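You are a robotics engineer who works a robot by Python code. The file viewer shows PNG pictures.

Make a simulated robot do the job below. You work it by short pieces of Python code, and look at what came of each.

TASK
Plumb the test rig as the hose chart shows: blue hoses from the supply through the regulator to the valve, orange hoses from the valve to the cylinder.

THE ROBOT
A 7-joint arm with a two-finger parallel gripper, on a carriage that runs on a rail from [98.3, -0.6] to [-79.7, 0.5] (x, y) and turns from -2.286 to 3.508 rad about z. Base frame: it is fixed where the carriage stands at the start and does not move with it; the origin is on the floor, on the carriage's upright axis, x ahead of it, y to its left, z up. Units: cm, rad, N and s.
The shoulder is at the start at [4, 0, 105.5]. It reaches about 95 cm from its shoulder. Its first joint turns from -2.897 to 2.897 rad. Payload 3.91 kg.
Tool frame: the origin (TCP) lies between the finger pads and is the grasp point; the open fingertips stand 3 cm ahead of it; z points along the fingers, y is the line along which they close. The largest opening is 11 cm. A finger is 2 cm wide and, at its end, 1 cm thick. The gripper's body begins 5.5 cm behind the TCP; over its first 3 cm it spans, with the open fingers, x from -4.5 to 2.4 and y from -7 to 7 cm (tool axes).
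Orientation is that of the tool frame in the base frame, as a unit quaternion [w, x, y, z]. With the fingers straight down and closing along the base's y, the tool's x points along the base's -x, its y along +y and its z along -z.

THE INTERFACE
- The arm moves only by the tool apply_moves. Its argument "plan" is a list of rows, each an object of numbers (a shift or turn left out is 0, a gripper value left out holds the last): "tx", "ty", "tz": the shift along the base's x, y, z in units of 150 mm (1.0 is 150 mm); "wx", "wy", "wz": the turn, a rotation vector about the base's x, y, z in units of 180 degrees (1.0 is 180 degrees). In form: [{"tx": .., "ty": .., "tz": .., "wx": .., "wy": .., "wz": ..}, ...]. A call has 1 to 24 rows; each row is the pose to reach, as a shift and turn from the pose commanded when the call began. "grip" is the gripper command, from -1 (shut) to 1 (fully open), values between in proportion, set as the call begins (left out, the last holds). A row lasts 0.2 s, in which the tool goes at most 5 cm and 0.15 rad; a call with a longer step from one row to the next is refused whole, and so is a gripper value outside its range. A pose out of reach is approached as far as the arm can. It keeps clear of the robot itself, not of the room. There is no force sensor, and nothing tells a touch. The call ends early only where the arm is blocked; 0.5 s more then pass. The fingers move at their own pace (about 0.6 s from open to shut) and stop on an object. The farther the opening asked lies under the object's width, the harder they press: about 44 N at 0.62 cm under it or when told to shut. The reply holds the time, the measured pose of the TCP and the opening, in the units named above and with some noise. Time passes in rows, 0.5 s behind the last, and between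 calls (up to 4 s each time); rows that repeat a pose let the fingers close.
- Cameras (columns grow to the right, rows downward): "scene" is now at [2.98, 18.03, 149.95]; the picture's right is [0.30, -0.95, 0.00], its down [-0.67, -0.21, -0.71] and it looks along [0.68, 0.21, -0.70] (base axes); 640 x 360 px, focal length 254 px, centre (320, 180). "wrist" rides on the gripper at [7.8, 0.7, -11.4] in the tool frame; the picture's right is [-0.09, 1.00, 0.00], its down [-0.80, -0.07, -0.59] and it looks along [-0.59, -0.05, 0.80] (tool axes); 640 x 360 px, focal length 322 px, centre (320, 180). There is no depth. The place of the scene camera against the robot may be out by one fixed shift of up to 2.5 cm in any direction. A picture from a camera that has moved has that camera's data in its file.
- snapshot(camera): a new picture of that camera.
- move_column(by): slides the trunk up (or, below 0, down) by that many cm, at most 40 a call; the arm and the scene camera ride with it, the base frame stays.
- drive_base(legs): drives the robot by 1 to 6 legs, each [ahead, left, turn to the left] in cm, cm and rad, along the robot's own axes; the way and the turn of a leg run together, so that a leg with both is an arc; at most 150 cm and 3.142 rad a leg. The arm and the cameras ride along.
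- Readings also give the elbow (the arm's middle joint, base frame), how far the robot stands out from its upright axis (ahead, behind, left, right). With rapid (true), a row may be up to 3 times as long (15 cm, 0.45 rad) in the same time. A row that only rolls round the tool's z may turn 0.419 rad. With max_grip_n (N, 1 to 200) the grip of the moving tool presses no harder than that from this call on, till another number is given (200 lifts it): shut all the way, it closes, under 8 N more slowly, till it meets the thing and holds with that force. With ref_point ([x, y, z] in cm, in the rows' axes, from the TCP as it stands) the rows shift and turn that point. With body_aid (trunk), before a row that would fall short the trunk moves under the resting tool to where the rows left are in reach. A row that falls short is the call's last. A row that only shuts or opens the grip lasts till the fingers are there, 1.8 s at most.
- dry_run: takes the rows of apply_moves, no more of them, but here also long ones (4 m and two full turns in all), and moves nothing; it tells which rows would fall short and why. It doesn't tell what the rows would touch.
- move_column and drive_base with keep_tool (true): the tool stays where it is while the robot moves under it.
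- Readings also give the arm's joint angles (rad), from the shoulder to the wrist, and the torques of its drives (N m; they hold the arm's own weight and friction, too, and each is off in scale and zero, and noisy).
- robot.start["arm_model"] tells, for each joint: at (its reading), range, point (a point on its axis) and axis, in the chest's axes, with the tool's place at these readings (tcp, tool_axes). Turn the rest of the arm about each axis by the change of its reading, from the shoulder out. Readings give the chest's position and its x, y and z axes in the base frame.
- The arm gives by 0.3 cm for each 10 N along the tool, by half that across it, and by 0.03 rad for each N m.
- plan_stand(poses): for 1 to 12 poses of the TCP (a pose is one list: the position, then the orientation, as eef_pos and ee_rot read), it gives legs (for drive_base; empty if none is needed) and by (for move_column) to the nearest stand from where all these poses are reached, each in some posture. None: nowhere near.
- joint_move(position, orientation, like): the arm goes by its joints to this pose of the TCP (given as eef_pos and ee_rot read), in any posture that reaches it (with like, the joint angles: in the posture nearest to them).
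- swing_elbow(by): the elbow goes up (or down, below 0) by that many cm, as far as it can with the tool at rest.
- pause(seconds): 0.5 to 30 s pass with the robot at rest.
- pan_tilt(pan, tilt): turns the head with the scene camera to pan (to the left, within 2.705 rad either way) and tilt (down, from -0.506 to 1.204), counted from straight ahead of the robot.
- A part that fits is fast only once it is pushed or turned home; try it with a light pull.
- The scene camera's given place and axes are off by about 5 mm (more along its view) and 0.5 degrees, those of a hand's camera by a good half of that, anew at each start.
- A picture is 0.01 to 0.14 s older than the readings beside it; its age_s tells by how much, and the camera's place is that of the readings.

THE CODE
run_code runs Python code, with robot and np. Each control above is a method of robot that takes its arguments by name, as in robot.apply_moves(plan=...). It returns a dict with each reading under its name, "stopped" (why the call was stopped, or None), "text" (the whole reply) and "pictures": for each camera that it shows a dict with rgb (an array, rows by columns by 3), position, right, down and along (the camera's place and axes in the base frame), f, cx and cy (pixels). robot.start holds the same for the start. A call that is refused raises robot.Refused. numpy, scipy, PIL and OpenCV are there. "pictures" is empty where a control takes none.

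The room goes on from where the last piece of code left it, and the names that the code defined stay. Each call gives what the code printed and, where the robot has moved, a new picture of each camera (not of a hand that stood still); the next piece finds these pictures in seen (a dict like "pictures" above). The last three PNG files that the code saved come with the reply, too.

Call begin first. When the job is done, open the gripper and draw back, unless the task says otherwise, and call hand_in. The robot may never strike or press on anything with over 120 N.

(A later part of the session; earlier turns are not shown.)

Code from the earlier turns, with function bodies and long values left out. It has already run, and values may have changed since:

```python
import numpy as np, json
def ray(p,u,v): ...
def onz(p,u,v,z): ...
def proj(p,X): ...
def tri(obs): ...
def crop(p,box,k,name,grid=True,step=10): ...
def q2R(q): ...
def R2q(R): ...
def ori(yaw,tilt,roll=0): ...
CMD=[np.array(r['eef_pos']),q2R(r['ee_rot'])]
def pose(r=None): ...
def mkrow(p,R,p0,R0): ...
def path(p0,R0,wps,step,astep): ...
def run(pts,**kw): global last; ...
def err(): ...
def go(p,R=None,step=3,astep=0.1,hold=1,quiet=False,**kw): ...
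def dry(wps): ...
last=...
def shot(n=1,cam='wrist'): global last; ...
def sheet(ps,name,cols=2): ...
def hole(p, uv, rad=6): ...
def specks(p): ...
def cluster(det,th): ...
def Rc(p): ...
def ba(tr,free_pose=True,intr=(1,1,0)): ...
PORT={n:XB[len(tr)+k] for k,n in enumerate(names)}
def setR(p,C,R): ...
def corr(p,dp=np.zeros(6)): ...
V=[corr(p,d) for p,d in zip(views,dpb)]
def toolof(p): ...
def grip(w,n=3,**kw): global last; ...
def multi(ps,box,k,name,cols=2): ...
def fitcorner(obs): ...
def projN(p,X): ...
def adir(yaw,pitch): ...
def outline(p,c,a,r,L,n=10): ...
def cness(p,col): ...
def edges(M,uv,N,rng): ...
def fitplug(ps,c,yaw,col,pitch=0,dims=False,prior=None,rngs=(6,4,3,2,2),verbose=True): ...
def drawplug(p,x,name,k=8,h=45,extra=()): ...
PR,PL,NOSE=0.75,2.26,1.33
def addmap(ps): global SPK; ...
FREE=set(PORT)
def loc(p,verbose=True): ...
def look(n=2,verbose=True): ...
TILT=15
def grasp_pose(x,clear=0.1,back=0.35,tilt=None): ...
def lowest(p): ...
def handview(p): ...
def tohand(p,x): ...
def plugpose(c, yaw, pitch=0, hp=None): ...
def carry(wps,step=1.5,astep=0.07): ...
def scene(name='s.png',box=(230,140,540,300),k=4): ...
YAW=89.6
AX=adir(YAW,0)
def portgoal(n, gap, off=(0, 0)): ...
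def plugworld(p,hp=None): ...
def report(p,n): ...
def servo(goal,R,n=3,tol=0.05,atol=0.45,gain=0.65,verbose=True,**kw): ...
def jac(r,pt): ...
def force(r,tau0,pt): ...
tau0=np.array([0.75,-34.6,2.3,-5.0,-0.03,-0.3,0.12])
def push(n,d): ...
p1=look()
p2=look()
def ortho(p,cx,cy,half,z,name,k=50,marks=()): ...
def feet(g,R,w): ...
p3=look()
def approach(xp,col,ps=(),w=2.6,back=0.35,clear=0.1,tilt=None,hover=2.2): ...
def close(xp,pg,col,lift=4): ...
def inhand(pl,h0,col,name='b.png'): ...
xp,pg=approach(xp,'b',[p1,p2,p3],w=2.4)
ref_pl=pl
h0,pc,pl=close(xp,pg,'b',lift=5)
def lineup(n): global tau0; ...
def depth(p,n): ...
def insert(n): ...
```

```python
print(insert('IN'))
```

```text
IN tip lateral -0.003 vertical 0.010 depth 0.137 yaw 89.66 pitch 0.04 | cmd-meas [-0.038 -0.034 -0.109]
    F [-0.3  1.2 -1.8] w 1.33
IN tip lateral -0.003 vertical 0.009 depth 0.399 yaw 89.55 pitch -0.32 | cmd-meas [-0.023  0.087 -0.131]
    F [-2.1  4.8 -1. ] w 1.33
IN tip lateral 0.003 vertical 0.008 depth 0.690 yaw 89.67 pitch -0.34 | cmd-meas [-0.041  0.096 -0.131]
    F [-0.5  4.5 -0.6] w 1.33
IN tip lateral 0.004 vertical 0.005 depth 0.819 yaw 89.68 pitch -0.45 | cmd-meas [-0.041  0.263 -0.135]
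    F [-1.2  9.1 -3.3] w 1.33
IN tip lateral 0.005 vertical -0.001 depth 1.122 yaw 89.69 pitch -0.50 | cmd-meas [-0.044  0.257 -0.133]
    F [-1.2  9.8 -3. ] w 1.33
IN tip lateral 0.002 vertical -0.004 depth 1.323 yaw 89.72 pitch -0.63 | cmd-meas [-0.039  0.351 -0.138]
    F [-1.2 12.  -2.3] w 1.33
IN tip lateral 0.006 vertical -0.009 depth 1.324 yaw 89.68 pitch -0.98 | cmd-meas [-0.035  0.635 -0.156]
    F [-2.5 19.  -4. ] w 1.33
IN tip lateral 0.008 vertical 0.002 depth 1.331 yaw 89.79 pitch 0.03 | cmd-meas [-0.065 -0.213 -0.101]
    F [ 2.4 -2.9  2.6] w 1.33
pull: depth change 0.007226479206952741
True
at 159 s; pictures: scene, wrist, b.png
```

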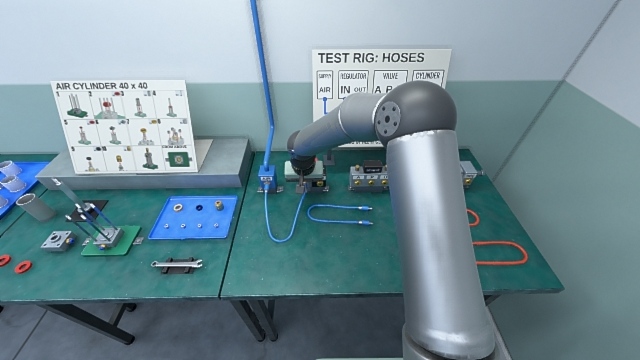

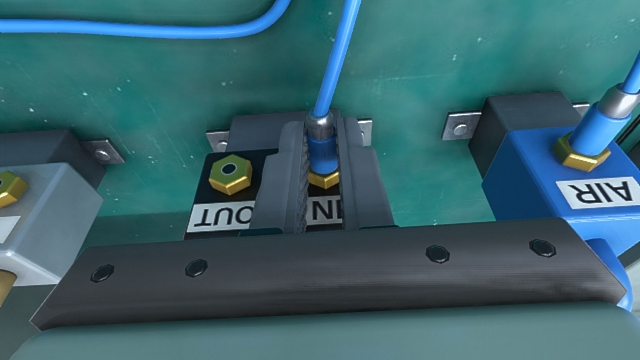

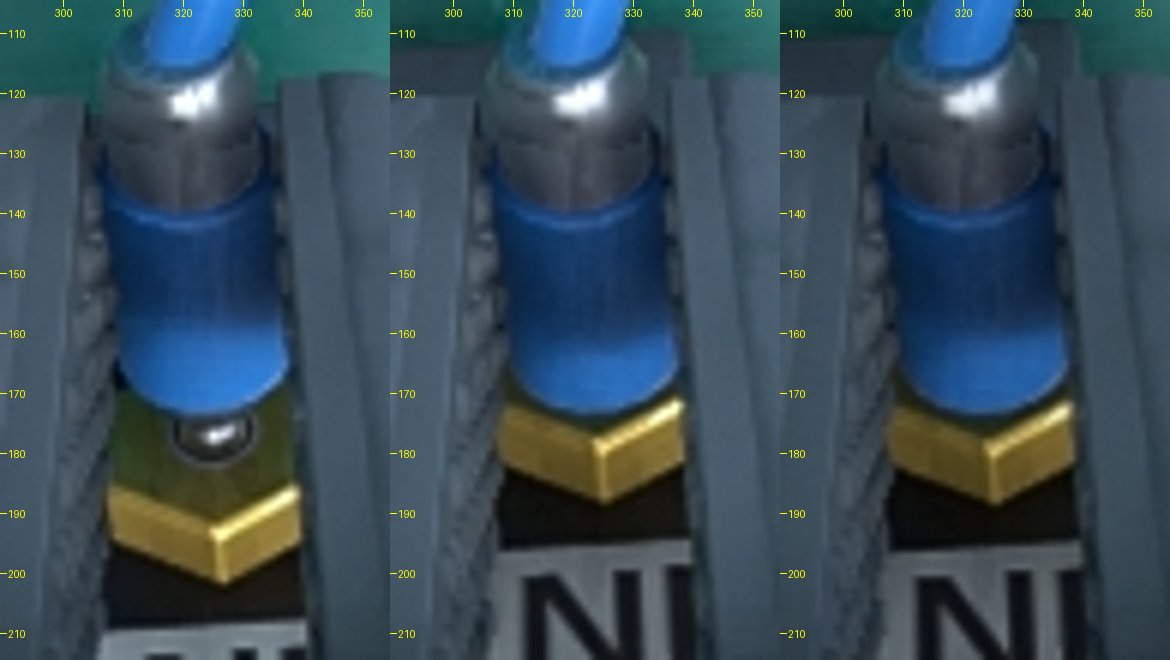

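```python
p=push('IN',-0.18)
def release(w=2.4,up=5):
    Fy=force(last,tau0,CMD[0])@AX
    go(CMD[0]+AX*np.clip(-Fy*0.035,0,0.4),step=0.25,quiet=True)
    grip(w,4)
    go(CMD[0]+[0,-0.27*up,up],step=1.2)
    return look()
pa=release()
go([68,49,92],ori(40,12));p1=look()
go([70,50,89],ori(-7,12));p2=look()
xp=fitplug([p1,p2],[73,51,80.95],-7,'b');drawplug(p2,xp,'b.png')
sheet([pa,p1],'a.png')
```

```text
IN tip lateral 0.007 vertical 0.002 depth 1.325 yaw 89.79 pitch 0.41 | cmd-meas [-0.069 -0.371 -0.077]
    F [ 3.5 -8.3  4. ] w 1.33
width 2.42
at [53.71, 59.85, 93.53] err [ 0.022  0.187 -0.025] [-0.077 -0.252  0.192] w 2.42 q [-0.04, 0.668, 0.476, 1.672, -0.607, 0.707, 0.808]
 loc n 19 dp [ 0.068 -0.119  0.015] [-0.013 -0.013  0.02 ] res 0.05
at [68.01, 49.25, 91.98] err [ 0.01  0.25 -0.02] [0.118 0.063 0.128] w 2.42 q [-0.037, 0.431, 0.202, 2.077, -0.489, 0.593, 1.468]
 loc n 36 dp [ 0.057  0.1   -0.022] [0.018 0.001 0.049] res 0.08
at [70.0, 50.17, 88.95] err [ 0.    0.17 -0.05] [-0.166  0.052 -0.163] w 2.42 q [-0.148, 0.557, 0.028, 1.951, -0.328, 0.719, 2.101]
 loc n 26 dp [ 0.156  0.062 -0.076] [-0.034 -0.056  0.   ] res 0.06
plug [72.872 50.974 81.027 -7.846  1.094  0.75   2.26 ] n [14, 22] res 0.14
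at 169 s; pictures: scene, wrist, b.png, a.png
```

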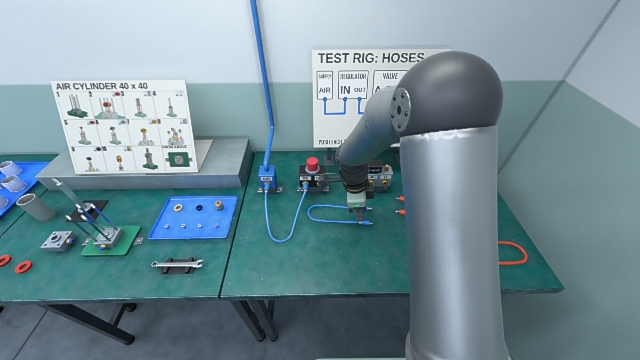

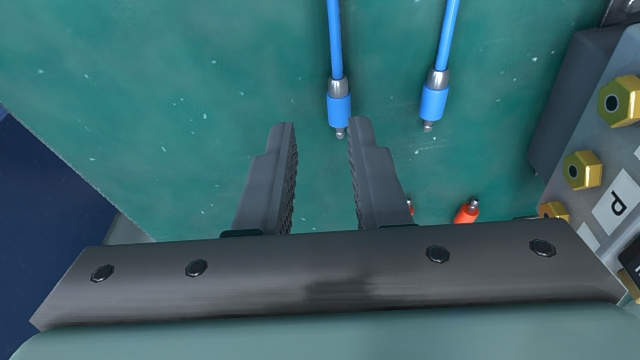

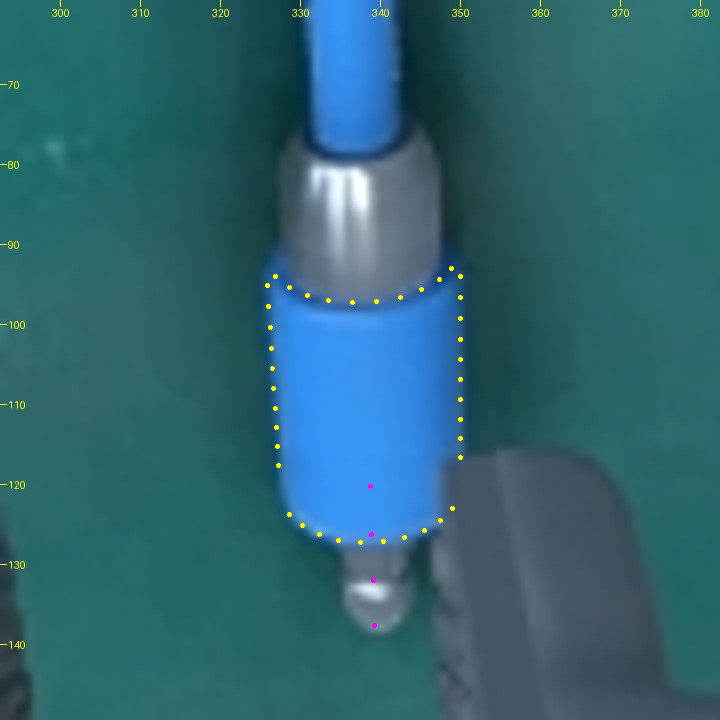

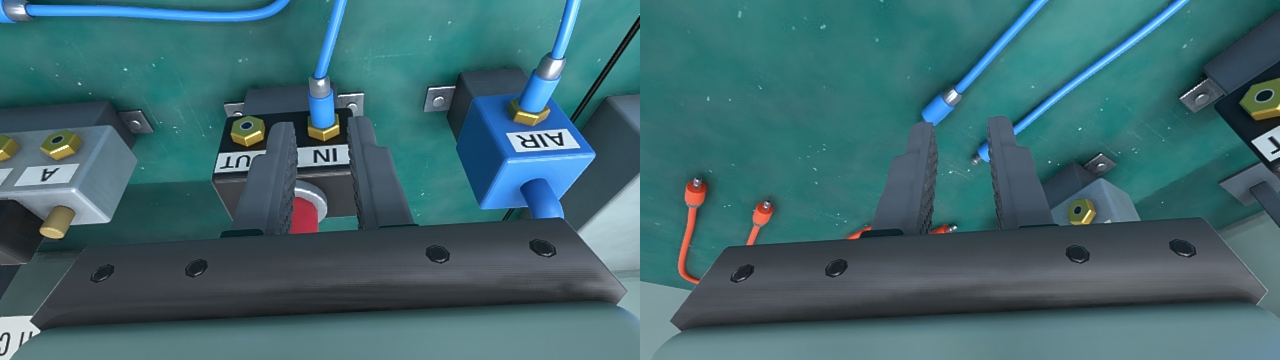

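```python
xp=fitplug([p1,p2,V[14],V[4]],xp[:3],xp[3],'b')
xp,pg=approach(xp,'b',[p1,p2,V[14],V[4]],w=2.6)
h0,pc,pl=close(xp,pg,'b',lift=5)
h=inhand(pl,h0,'b')
multi([ref_pl,pg,pl],(290,95,355,195),6,'a.png',3)
```

```text
plug [72.966 50.987 80.915 -8.429  0.974  0.75   2.26 ] n [16, 22, 25, 27] res 0.35
width 2.62
 loc n 21 dp [ 0.047 -0.012 -0.026] [ 0.053 -0.022 -0.05 ] res 0.09
plug [72.963 50.969 80.916 -7.639  1.516  0.75   2.26 ] n [35, 13, 22, 25, 28] res 0.16
  servo e [ 0.072 -0.019 -0.021] [-0.197 -0.09  -0.293] low 0.92
  servo e [ 0.072 -0.028 -0.133] [-0.204 -0.056 -0.298] low 0.23
  servo e [-0.029 -0.021 -0.032] [-0.196 -0.062 -0.291] low 0.13
expected [ 1.173 -0.064 -2.482 -0.286  2.631  0.75   2.26 ]
width 1.35
at [72.0, 51.17, 88.45] err [0.088 0.32  0.107] [ 0.236  0.049 -0.082] w 1.35 q [-0.141, 0.586, 0.002, 1.922, -0.36, 0.724, 2.112]
plug [ 1.231 -0.025 -2.489  0.54   4.106  0.75   2.26 ] n [12] res 0.12
at 179 s; pictures: scene, wrist, b.png, a.png
```

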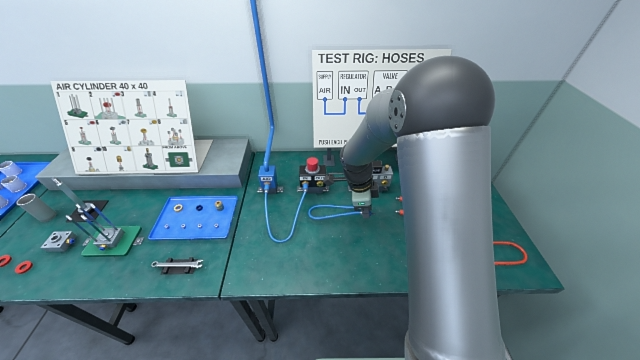

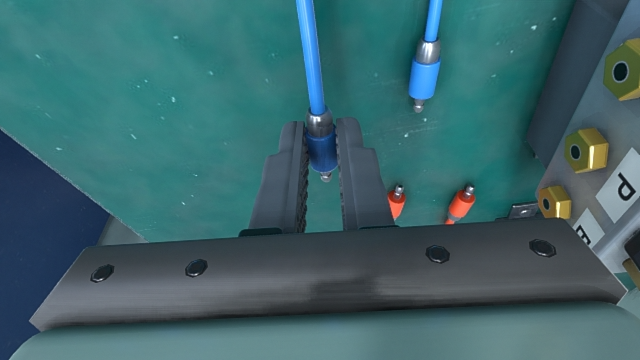

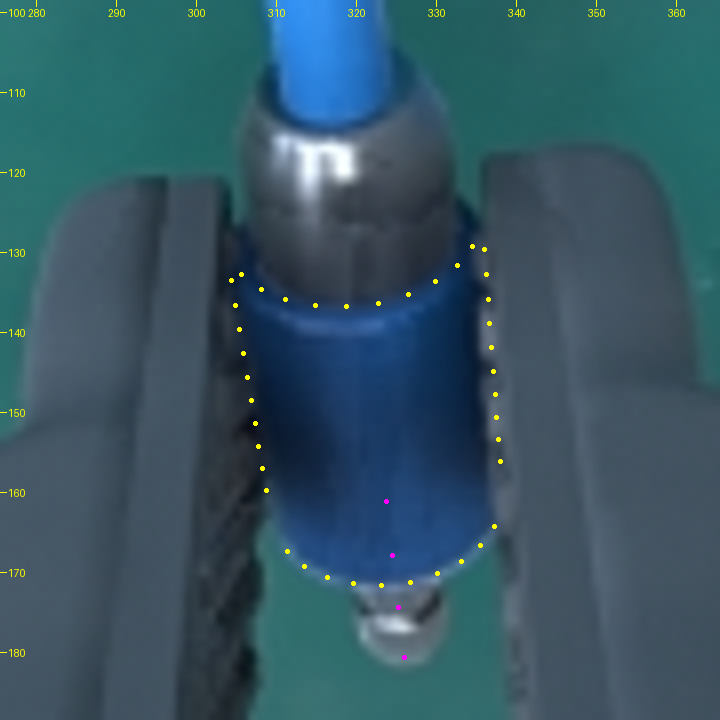

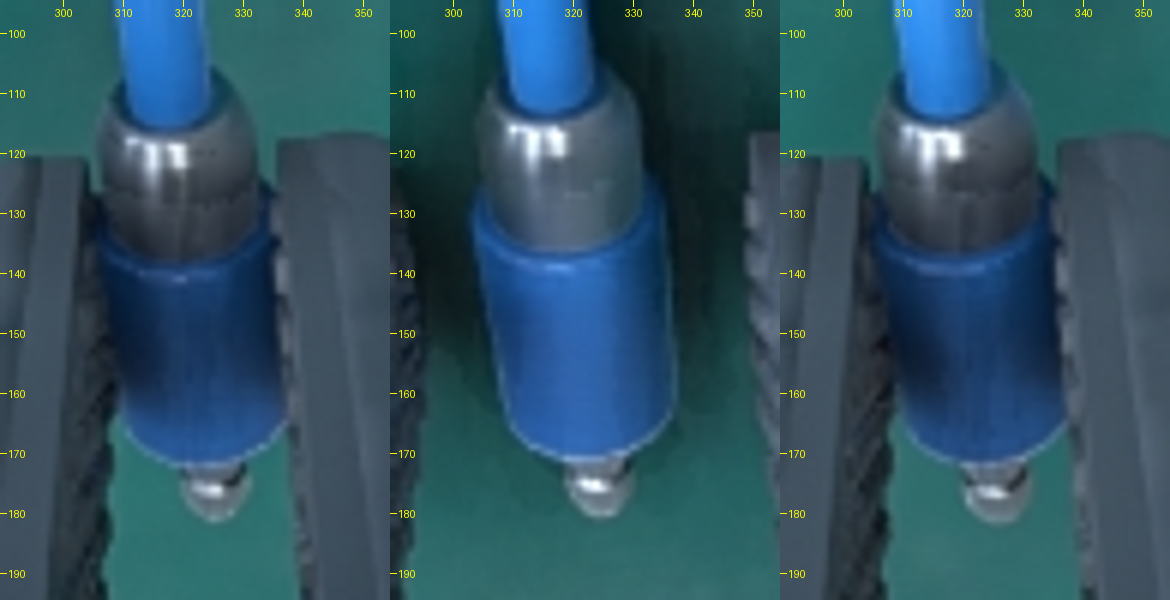

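```python
HP=np.array([1.22,-0.02,-2.48,0.0,3.4])
carry([([73,46,86.2],20),([76,49,86.2],60),([76.2,55,86.2],89)])
sp=scene()
```

```text
[76.11, 54.07, 88.77] [-0.051  0.14   0.022] [-0.076 -0.199 -0.242] 1.34 [0.468, 0.6, 0.524, 1.99, -0.627, 0.489, 0.487]
at 185 s; pictures: scene, wrist, s.png
```

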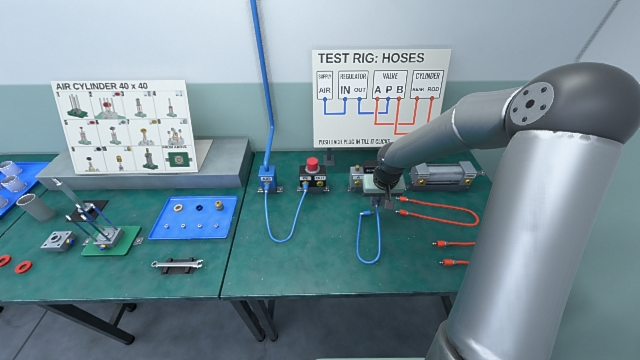

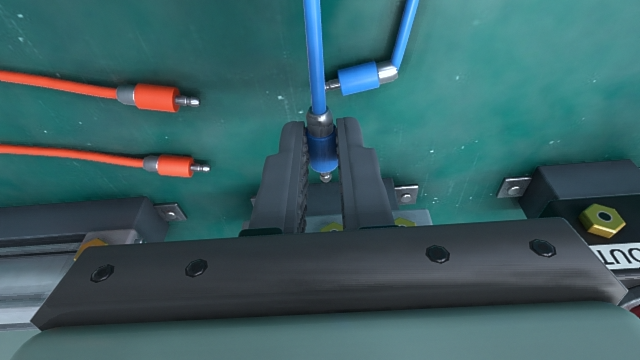

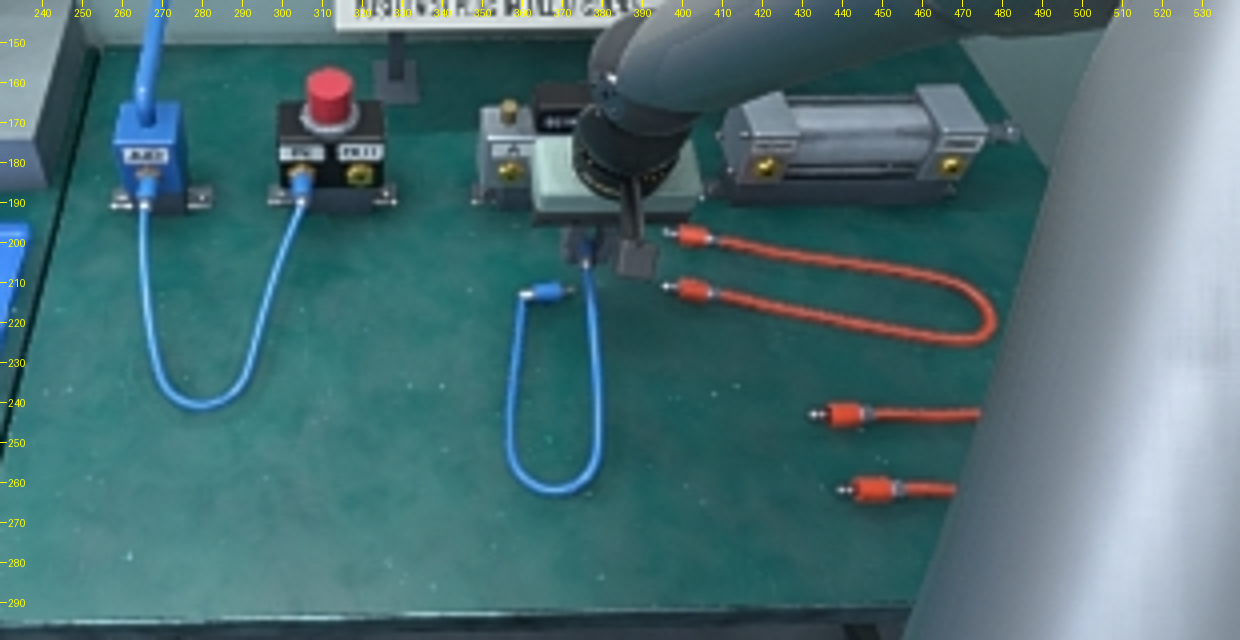

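```python
carry([([71,49,86.2],95),([66,48,86.2],105)])
sp=scene('a.png')
carry([([72,49,86.2],95),([77,51,86.2],88)])
sp=scene('b.png')
```

```text
[66.24, 46.96, 88.92] [-0.018 -0.001  0.172] [0.069 0.343 0.232] 1.34 [0.354, 0.496, 0.597, 2.21, -0.691, 0.382, 0.501]
[77.0, 50.07, 88.72] [ 0.057  0.139 -0.028] [0.009 0.108 0.138] 1.34 [0.524, 0.531, 0.534, 2.128, -0.644, 0.414, 0.511]
at 189 s; pictures: scene, wrist, a.png, b.png
```

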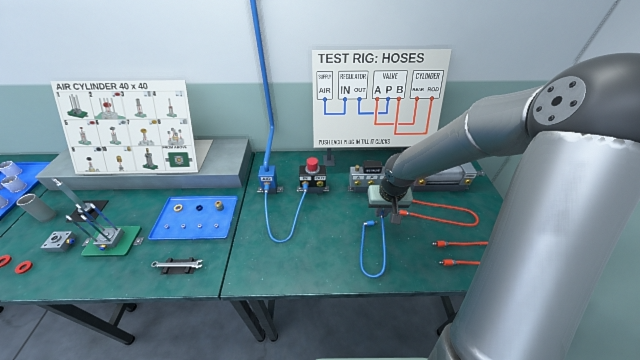

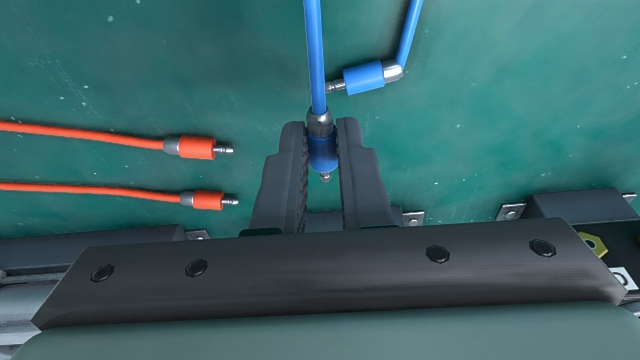

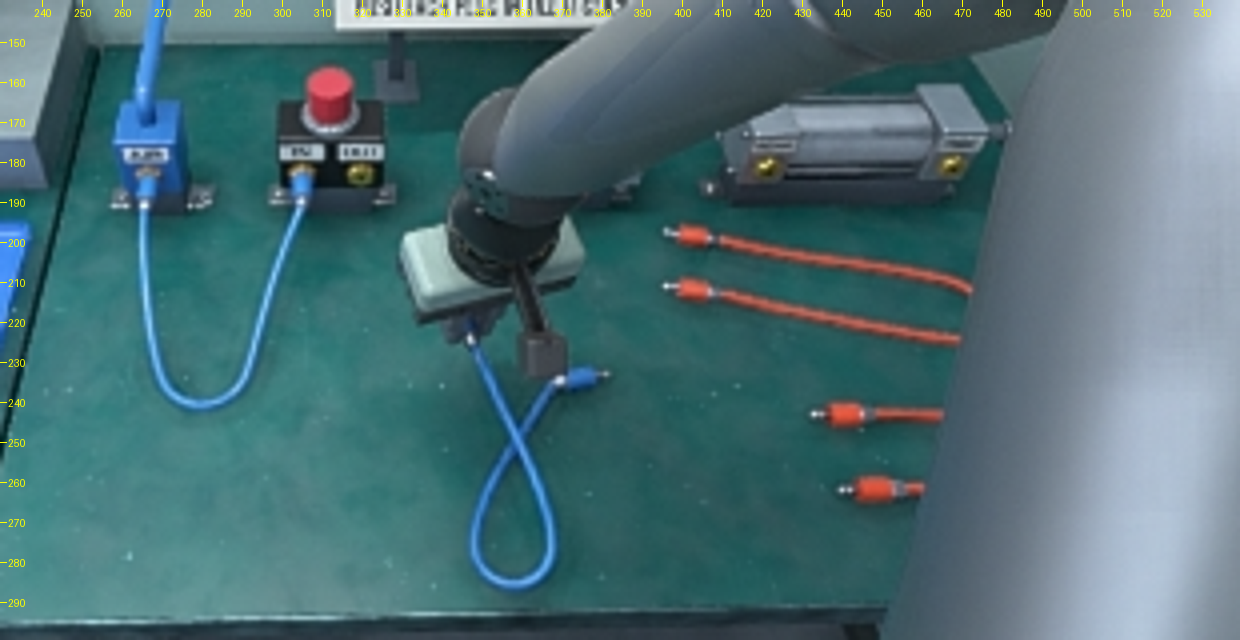

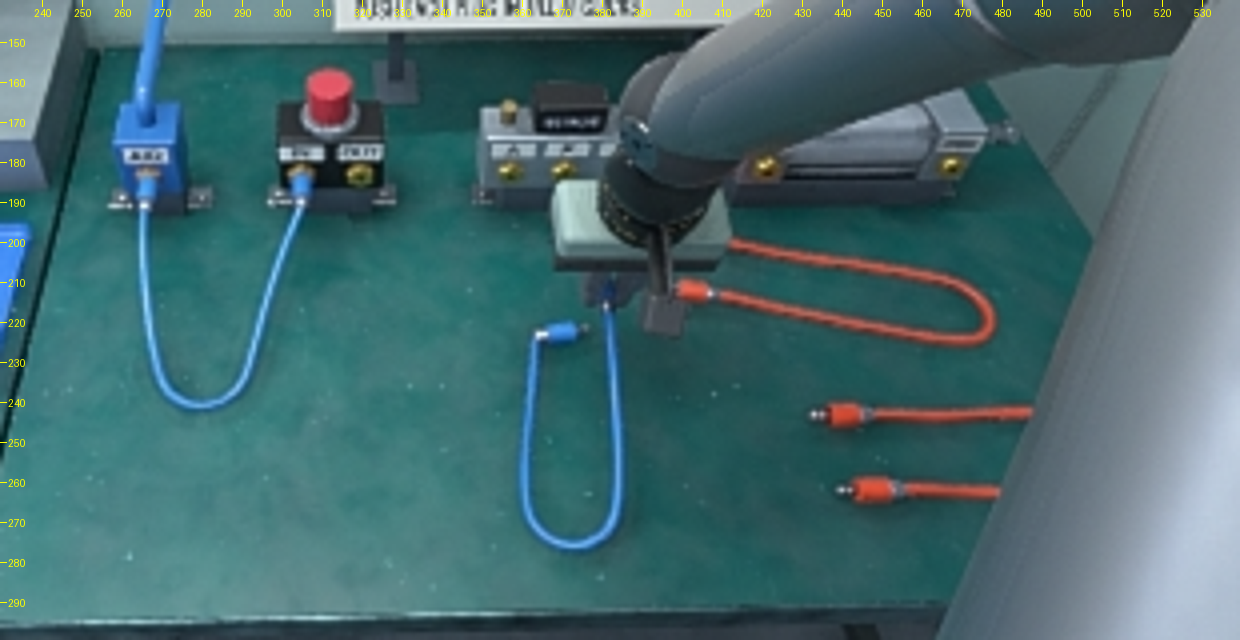

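```python
carry([([79,47,85.5],50),([78.5,44,84],5),([78.5,44,82.2],5)])
p=look()
g,R=plugpose([78.5,44,81.1],5,pitch=2)
print(g, lowest(p))
go(g+[0,0,0.5],R,step=0.6);p=servo(g,R,n=2,tol=0.12)
sp=scene('a.png')
```

```text
[77.36, 43.84, 84.76] [-0.072 -0.087  0.012] [ 0.295  0.123 -0.015] 1.34 [-0.051, 0.527, -0.047, 2.211, -0.442, 0.415, 1.88]
 loc n 11 dp [-0.008 -0.02   0.103] [ 0.046 -0.016  0.021] res 0.08
[77.344 43.919 83.609] 1.5217344009819556
at [77.3, 44.04, 84.1] err [-0.044  0.121 -0.009] [ 0.093  0.151 -0.023] w 1.34 q [-0.113, 0.55, -0.096, 2.21, -0.478, 0.408, 1.937]
  servo e [ 0.115 -0.241 -0.565] [-0.041 -0.233  0.002] low 0.89
  servo e [ 0.022 -0.04  -0.201] [-0.052 -0.13  -0.001] low 0.52
  servo e [ 0.003 -0.019 -0.066] [-0.094 -0.209 -0.032] low 0.39
at 199 s; pictures: scene, wrist, a.png
```

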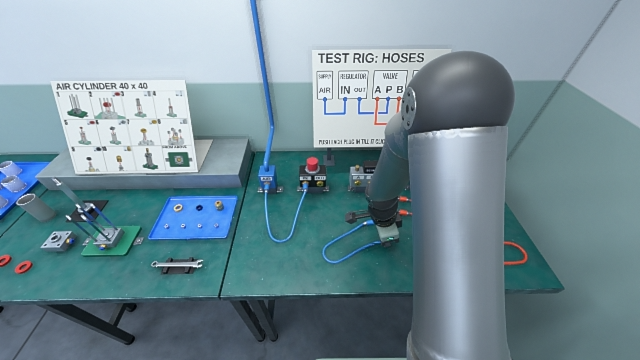

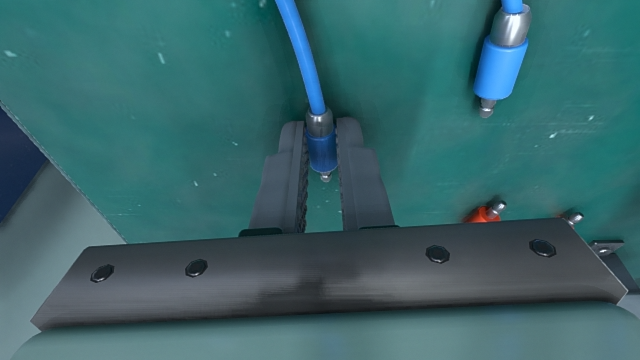

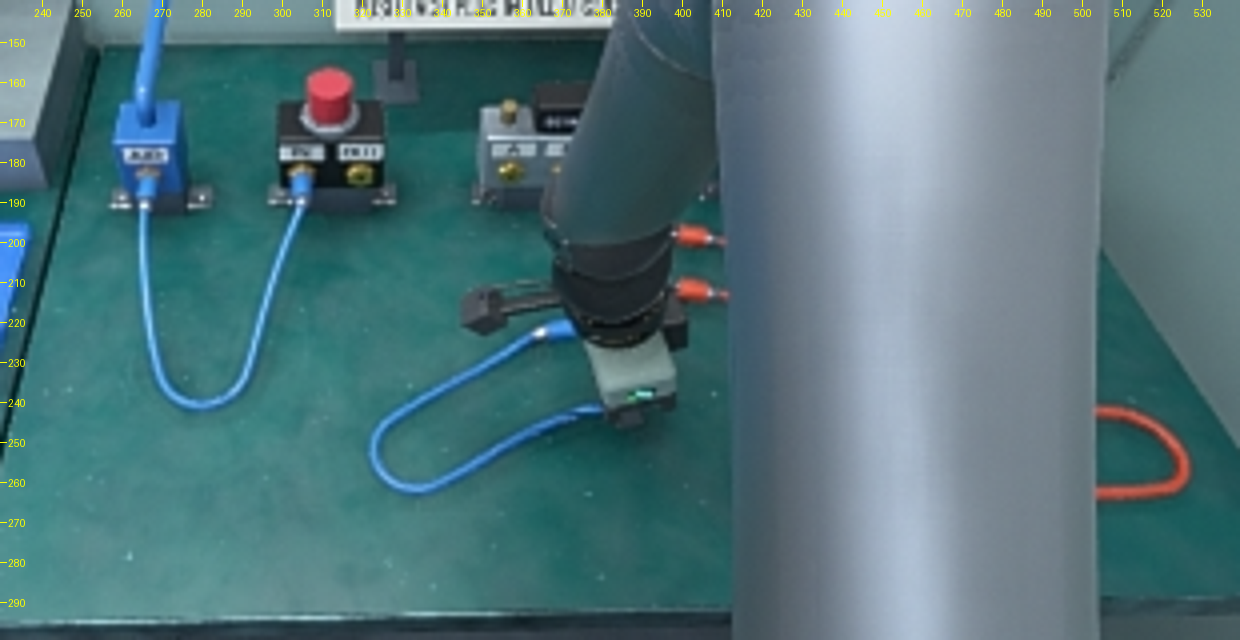

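```python
go(CMD[0]-[0,0,0.2],step=0.3)
grip(2.0,4);grip(2.8,3)
go(CMD[0]+[0,0,5],step=1.2)
p0=look()
go([72.5,50,89],ori(12,5));p1=look()
go([71.5,52.5,87],ori(0,18));p2=look()
sheet([p0,p1,p2],'a.png')
```

```text
at [77.46, 43.85, 83.48] err [0.027 0.114 0.069] [ 0.016  0.291 -0.037] w 1.34 q [-0.12, 0.565, -0.106, 2.215, -0.483, 0.386, 1.946]
width 2.07
width 2.86
at [77.26, 43.8, 88.44] err [-0.173  0.064  0.029] [ 0.136 -0.159  0.088] w 2.86 q [-0.065, 0.435, -0.035, 2.213, -0.468, 0.524, 1.906]
 loc n 16 dp [-0.041  0.094  0.026] [-0.008  0.019  0.026] res 0.1
at [72.26, 50.15, 89.02] err [-0.24  0.15  0.02] [0.132 0.29  0.068] w 2.86 q [0.058, 0.524, 0.154, 2.0, -0.274, 0.625, 1.637]
 loc n 21 dp [-0.022  0.056  0.039] [0.106 0.017 0.038] res 0.06
at [71.41, 52.62, 86.93] err [-0.09  0.12 -0.07] [0.304 0.168 0.28 ] w 2.86 q [-0.23, 0.639, -0.066, 1.888, -0.422, 0.703, 2.058]
 loc n 16 dp [0.113 0.047 0.046] [ 0.069 -0.004  0.004] res 0.07
at 207 s; pictures: scene, wrist, a.png
```

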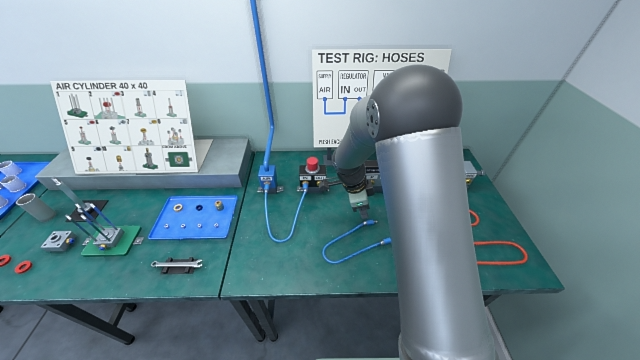

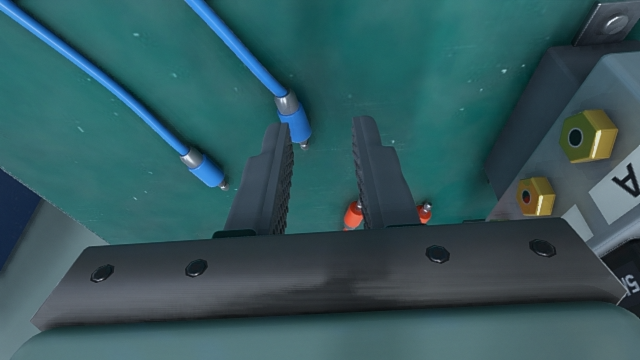

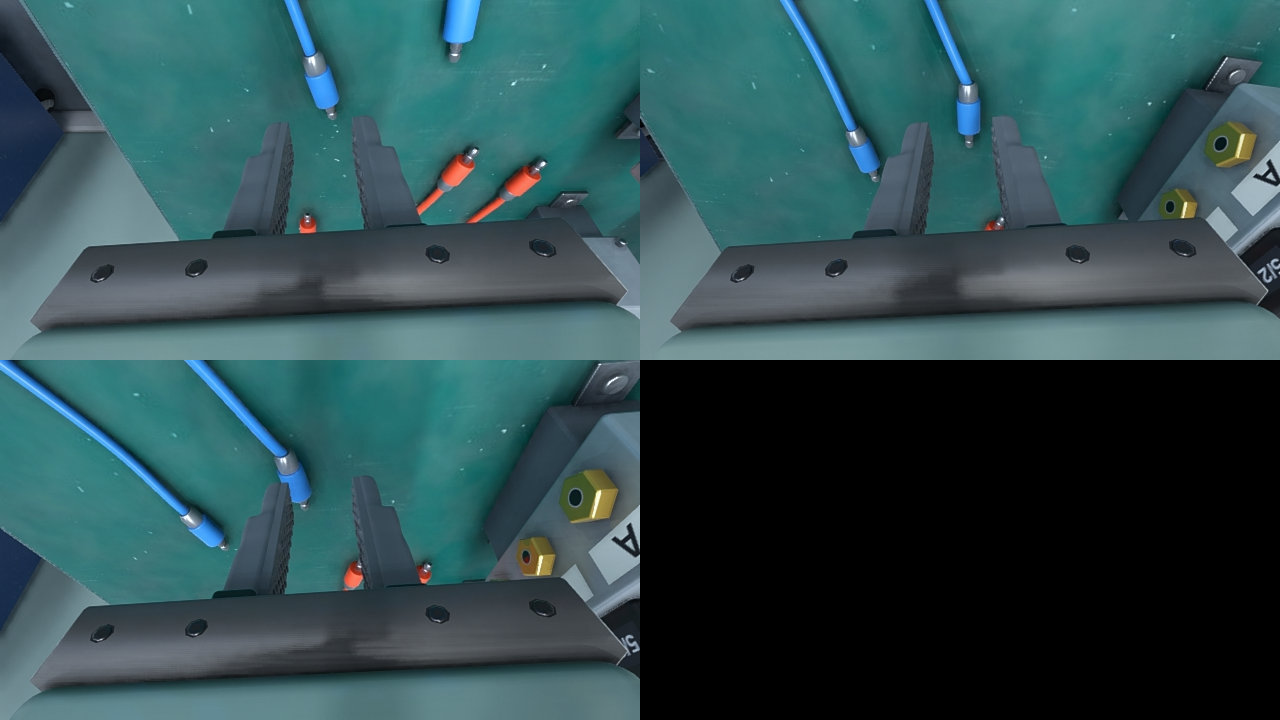

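```python
c=onz(p1,328,116,81.3);c[2]=80.95;print(c)
xp=fitplug([p1,p2,p0],c,9,'b');drawplug(p1,xp,'c.png')
print('other',fitplug([p0,p1,p2],onz(p0,322,91,81),14,'b'))
assert abs(xp[2]-80.95)<0.2
xp,pg=approach(xp,'b',[p0,p1,p2],w=2.6,tilt=15)
h0,pc,pl=close(xp,pg,'b',lift=5)
h=inhand(pl,h0,'b')
multi([ref_pl,pg,pl],(290,95,355,195),6,'a.png',3)
```

```text
[74.383 51.043 80.95 ]
plug [74.35  51.049 81.021  9.989  0.98   0.75   2.26 ] n [29, 29, 10] res 0.19
plug [78.325 44.146 81.091 17.436  1.81   0.75   2.26 ] n [30, 32, 23] res 0.26
other [78.325 44.146 81.091 17.436  1.81   0.75   2.26 ]
width 2.64
 loc n 17 dp [-0.075 -0.002  0.007] [-0.004  0.01  -0.057] res 0.08
plug [74.347 51.052 81.007  9.809  1.36   0.75   2.26 ] n [35, 12, 30, 28] res 0.25
  servo e [-0.019  0.008 -0.026] [-0.207 -0.001 -0.395] low 0.92
  servo e [-0.023  0.011 -0.133] [-0.183  0.028 -0.387] low 0.23
  servo e [ 0.054 -0.01   0.01 ] [ 0.094 -0.013 -0.057] low 0.09
expected [ 1.258 -0.041 -2.371 -0.059  1.389  0.75   2.26 ]
width 1.32
at [73.19, 50.76, 88.26] err [-0.06   0.104 -0.124] [-0.062 -0.014  0.162] w 1.32 q [-0.133, 0.557, -0.005, 1.99, -0.449, 0.63, 1.876]
plug [ 1.25  -0.003 -2.403 -0.269  2.282  0.75   2.26 ] n [12] res 0.13
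at 218 s; pictures: scene, wrist, c.png, b.png, a.png
```

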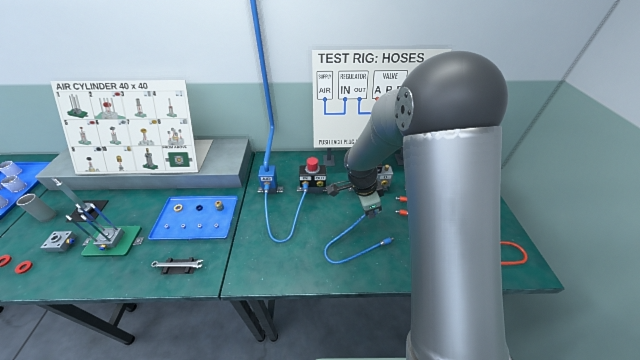

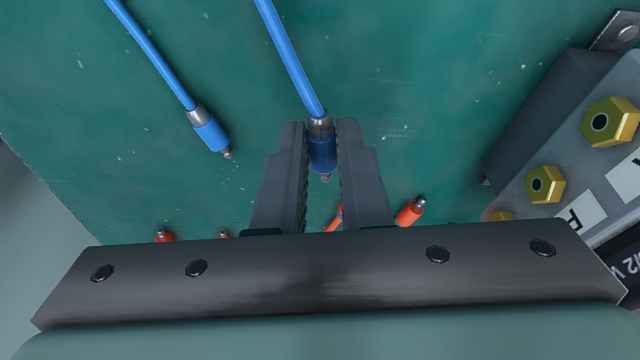

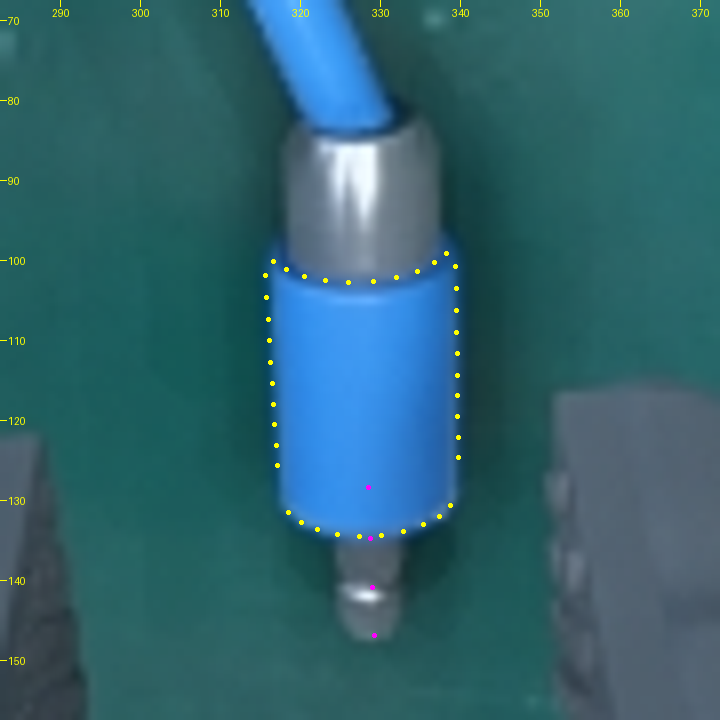

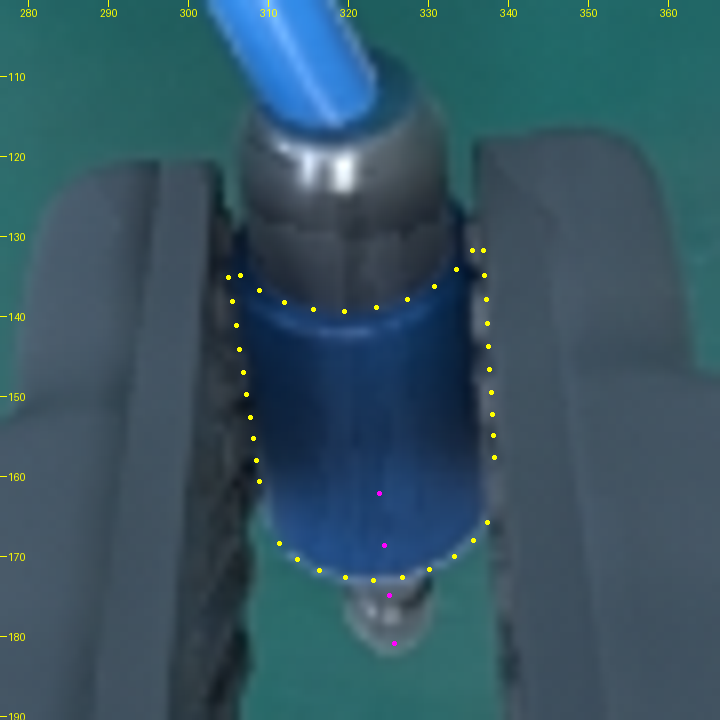

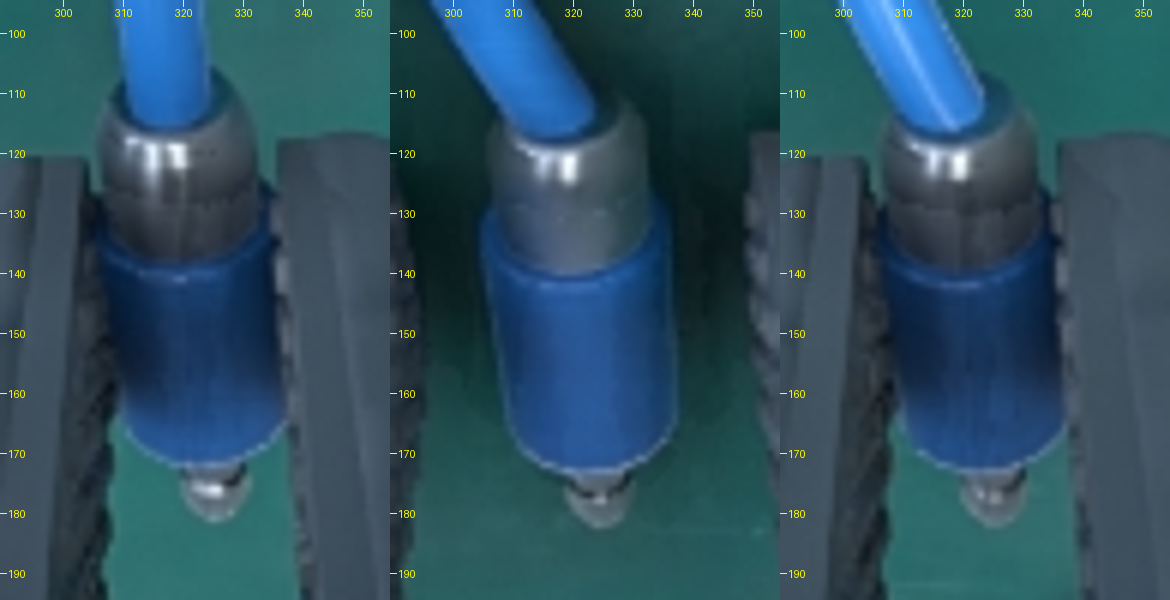

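```python
HP=np.array([1.26,-0.02,-2.39,-0.2,1.6])
carry([([68,54,86.2],45),([60,56,86.2],80)])
sp=scene('b.png')
p=lineup('OUT')
```

```text
[59.83, 54.96, 88.69] [0.052 0.132 0.066] [0.058 0.069 0.086] 1.33 [-0.012, 0.614, 0.375, 1.915, -0.661, 0.524, 1.009]
  servo e [ 0.006 -0.109 -0.005] [0.122 0.031 0.193] low 5.37
  servo e [-0.    -0.013 -0.001] [ 0.139  0.044 -0.307] low 5.37
  servo e [-0.005 -0.097 -0.107] [ 0.169  0.04  -0.295] low 5.48
  servo e [-0.107 -0.09   0.003] [ 0.154  0.037 -0.299] low 5.37
  servo e [0.048 0.064 0.011] [ 0.193  0.022 -0.313] low 5.36
  servo e [0.065 0.087 0.02 ] [-0.325  0.055  0.211] low 5.35
  servo e [-0.041 -0.003 -0.066] [-0.374  0.065  0.197] low 5.43
OUT tip lateral 0.056 vertical 0.090 depth -0.281 yaw 89.40 pitch 0.37 | cmd-meas [-0.036 -0.097 -0.116]
at 230 s; pictures: scene, wrist, b.png, a.png
```

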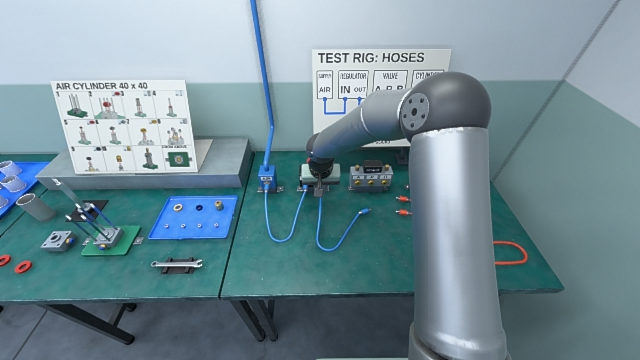

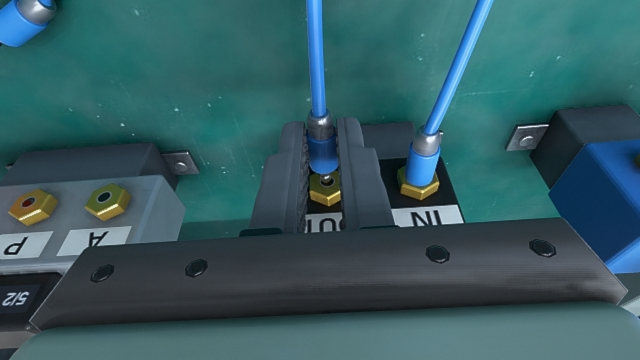

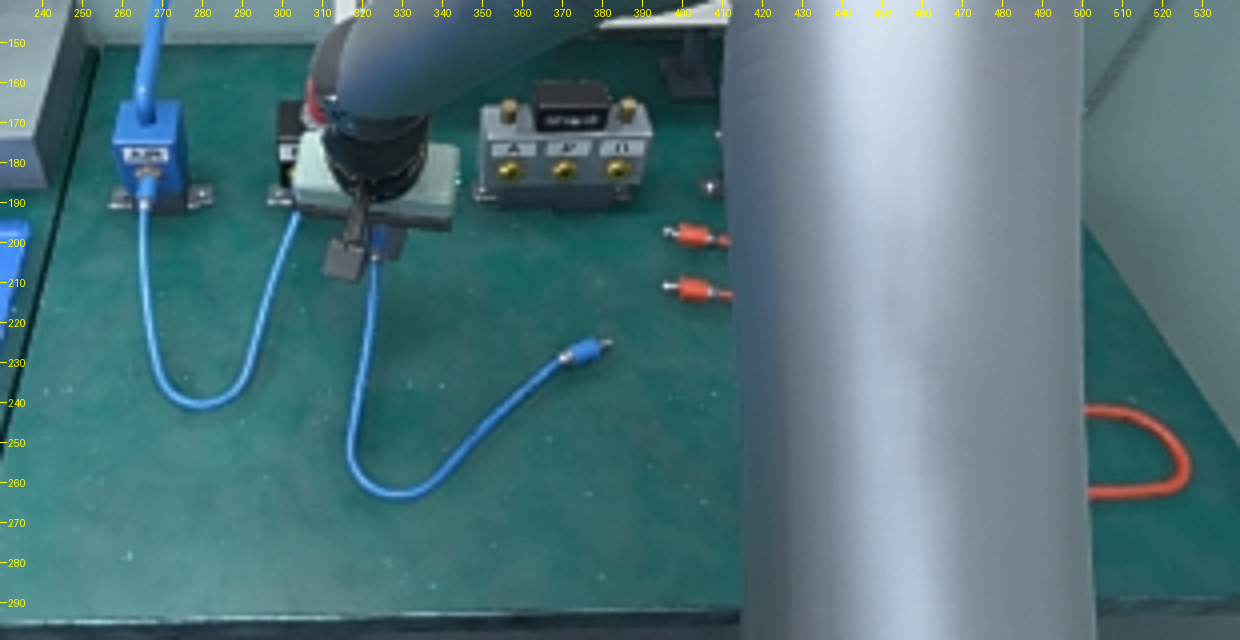

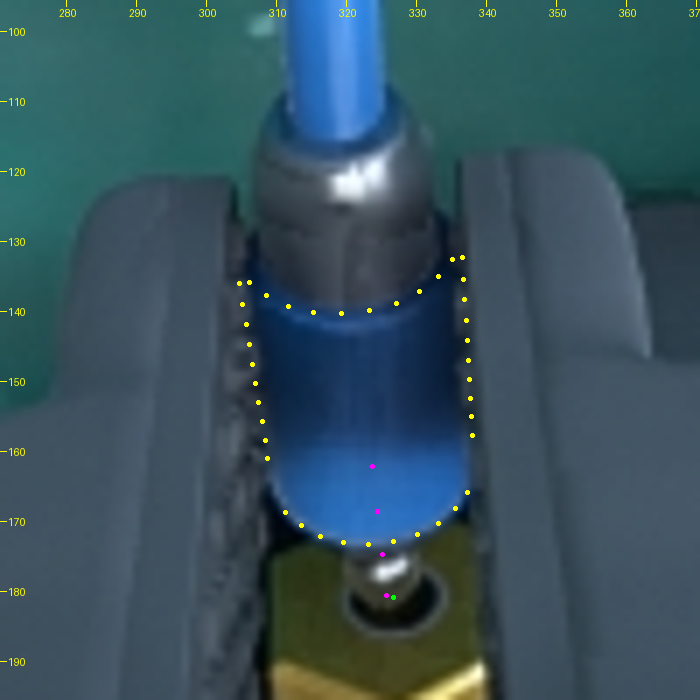

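```python
def insert(n):
    FREE.discard(n);seq=[];ok=False
    for i,d in enumerate([0.5,0.4]+[0.3]*7):
        p=push(n,d);seq.append(p);Fy=force(last,tau0,PORT[n])@AX;dd=depth(p,n)
        if dd<0.3 and Fy>9: print('MISSED');break
        if dd>1.25 and Fy>14.5: ok=True;break
        if Fy>26: print('HIGH');break
    if ok:
        seq=[seq[0],seq[-1]]
        seq.append(push(n,-0.035*Fy-0.38))
        print('pull: depth change',depth(seq[-1],n)-dd)
    multi(seq[-4:],(290,105,355,215),6,'b.png',len(seq[-4:]))
    return ok
print(insert('OUT'))
```

```text
OUT tip lateral 0.006 vertical 0.085 depth 0.160 yaw 89.71 pitch -0.10 | cmd-meas [-0.016 -0.059 -0.142]
    F [ 2.4 -0.6 -0.1] w 1.33
OUT tip lateral 0.005 vertical 0.078 depth 0.353 yaw 89.60 pitch -0.20 | cmd-meas [-0.003  0.144 -0.142]
    F [ 0.7  3.8 -2.7] w 1.32
OUT tip lateral 0.005 vertical 0.077 depth 0.661 yaw 89.56 pitch -0.23 | cmd-meas [ 0.     0.134 -0.142]
    F [-0.1  4.9 -2.7] w 1.32
OUT tip lateral 0.003 vertical 0.075 depth 0.818 yaw 89.53 pitch -0.57 | cmd-meas [ 0.008  0.263 -0.161]
    F [-0.9 10.2 -4.2] w 1.32
OUT tip lateral -0.001 vertical 0.065 depth 1.119 yaw 89.59 pitch -0.61 | cmd-meas [ 0.01   0.26  -0.154]
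    F [-0.8 10.3 -4.2] w 1.32
OUT tip lateral 0.004 vertical 0.057 depth 1.300 yaw 89.58 pitch -0.74 | cmd-meas [ 0.007  0.374 -0.154]
    F [-1.3 12.9 -5.3] w 1.32
OUT tip lateral 0.011 vertical 0.050 depth 1.305 yaw 89.57 pitch -1.08 | cmd-meas [ 0.004  0.654 -0.168]
    F [-2.8 20.2 -6.7] w 1.32
OUT tip lateral 0.014 vertical 0.060 depth 1.303 yaw 89.57 pitch 0.43 | cmd-meas [-0.017 -0.365 -0.083]
    F [ 2.  -7.7  1.1] w 1.32
pull: depth change -0.0022594400929107916
True
at 241 s; pictures: scene, wrist, b.png
```

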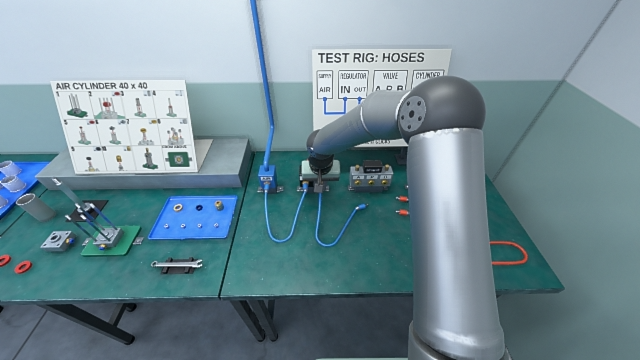

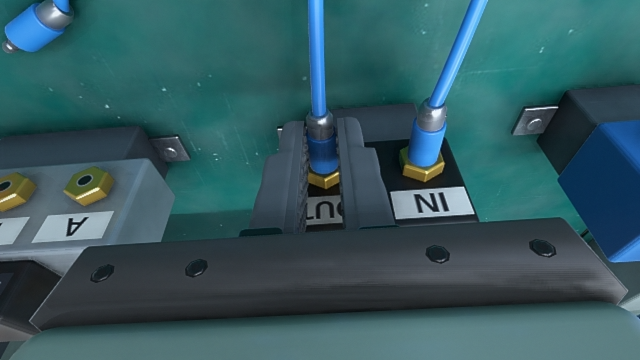

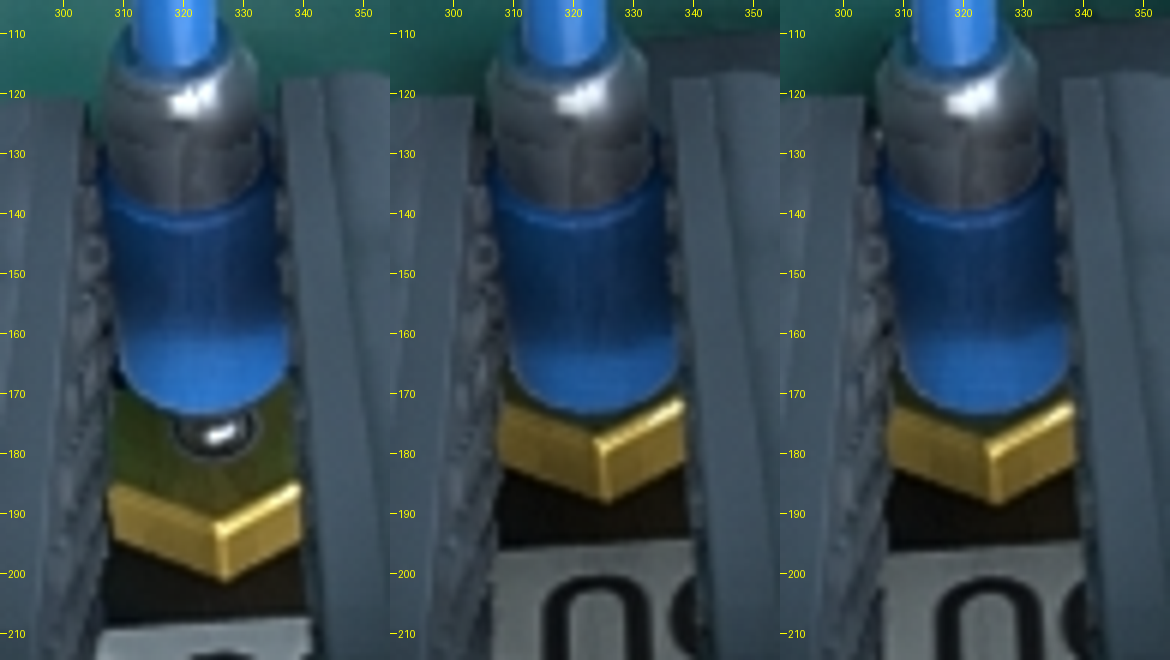

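```python
pa=release()
go([71,54,90],ori(70,10));p1=look()
go([70,54,88],ori(35,12));p2=look()
sheet([pa,p1,p2],'a.png')
```

```text
width 2.44
at [58.52, 59.68, 93.71] err [-0.203  0.048  0.103] [-0.048 -0.032 -0.001] w 2.44 q [0.089, 0.648, 0.522, 1.726, -0.606, 0.688, 0.735]
 loc n 21 dp [ 0.019 -0.01   0.003] [0.014 0.018 0.045] res 0.05
at [70.96, 54.0, 89.75] err [-0.04  0.   -0.25] [ 0.007  0.198 -0.018] w 2.44 q [0.225, 0.562, 0.387, 1.96, -0.534, 0.552, 0.862]
 loc n 26 dp [-0.012 -0.146  0.118] [ 0.008 -0.032  0.011] res 0.07
at [69.83, 54.23, 88.02] err [-0.17  0.23  0.02] [-0.085  0.408  0.248] w 2.44 q [-0.028, 0.6, 0.157, 1.918, -0.497, 0.588, 1.501]
 loc n 22 dp [ 0.054 -0.115 -0.012] [-0.087 -0.019 -0.017] res 0.07
at 249 s; pictures: scene, wrist, a.png
```

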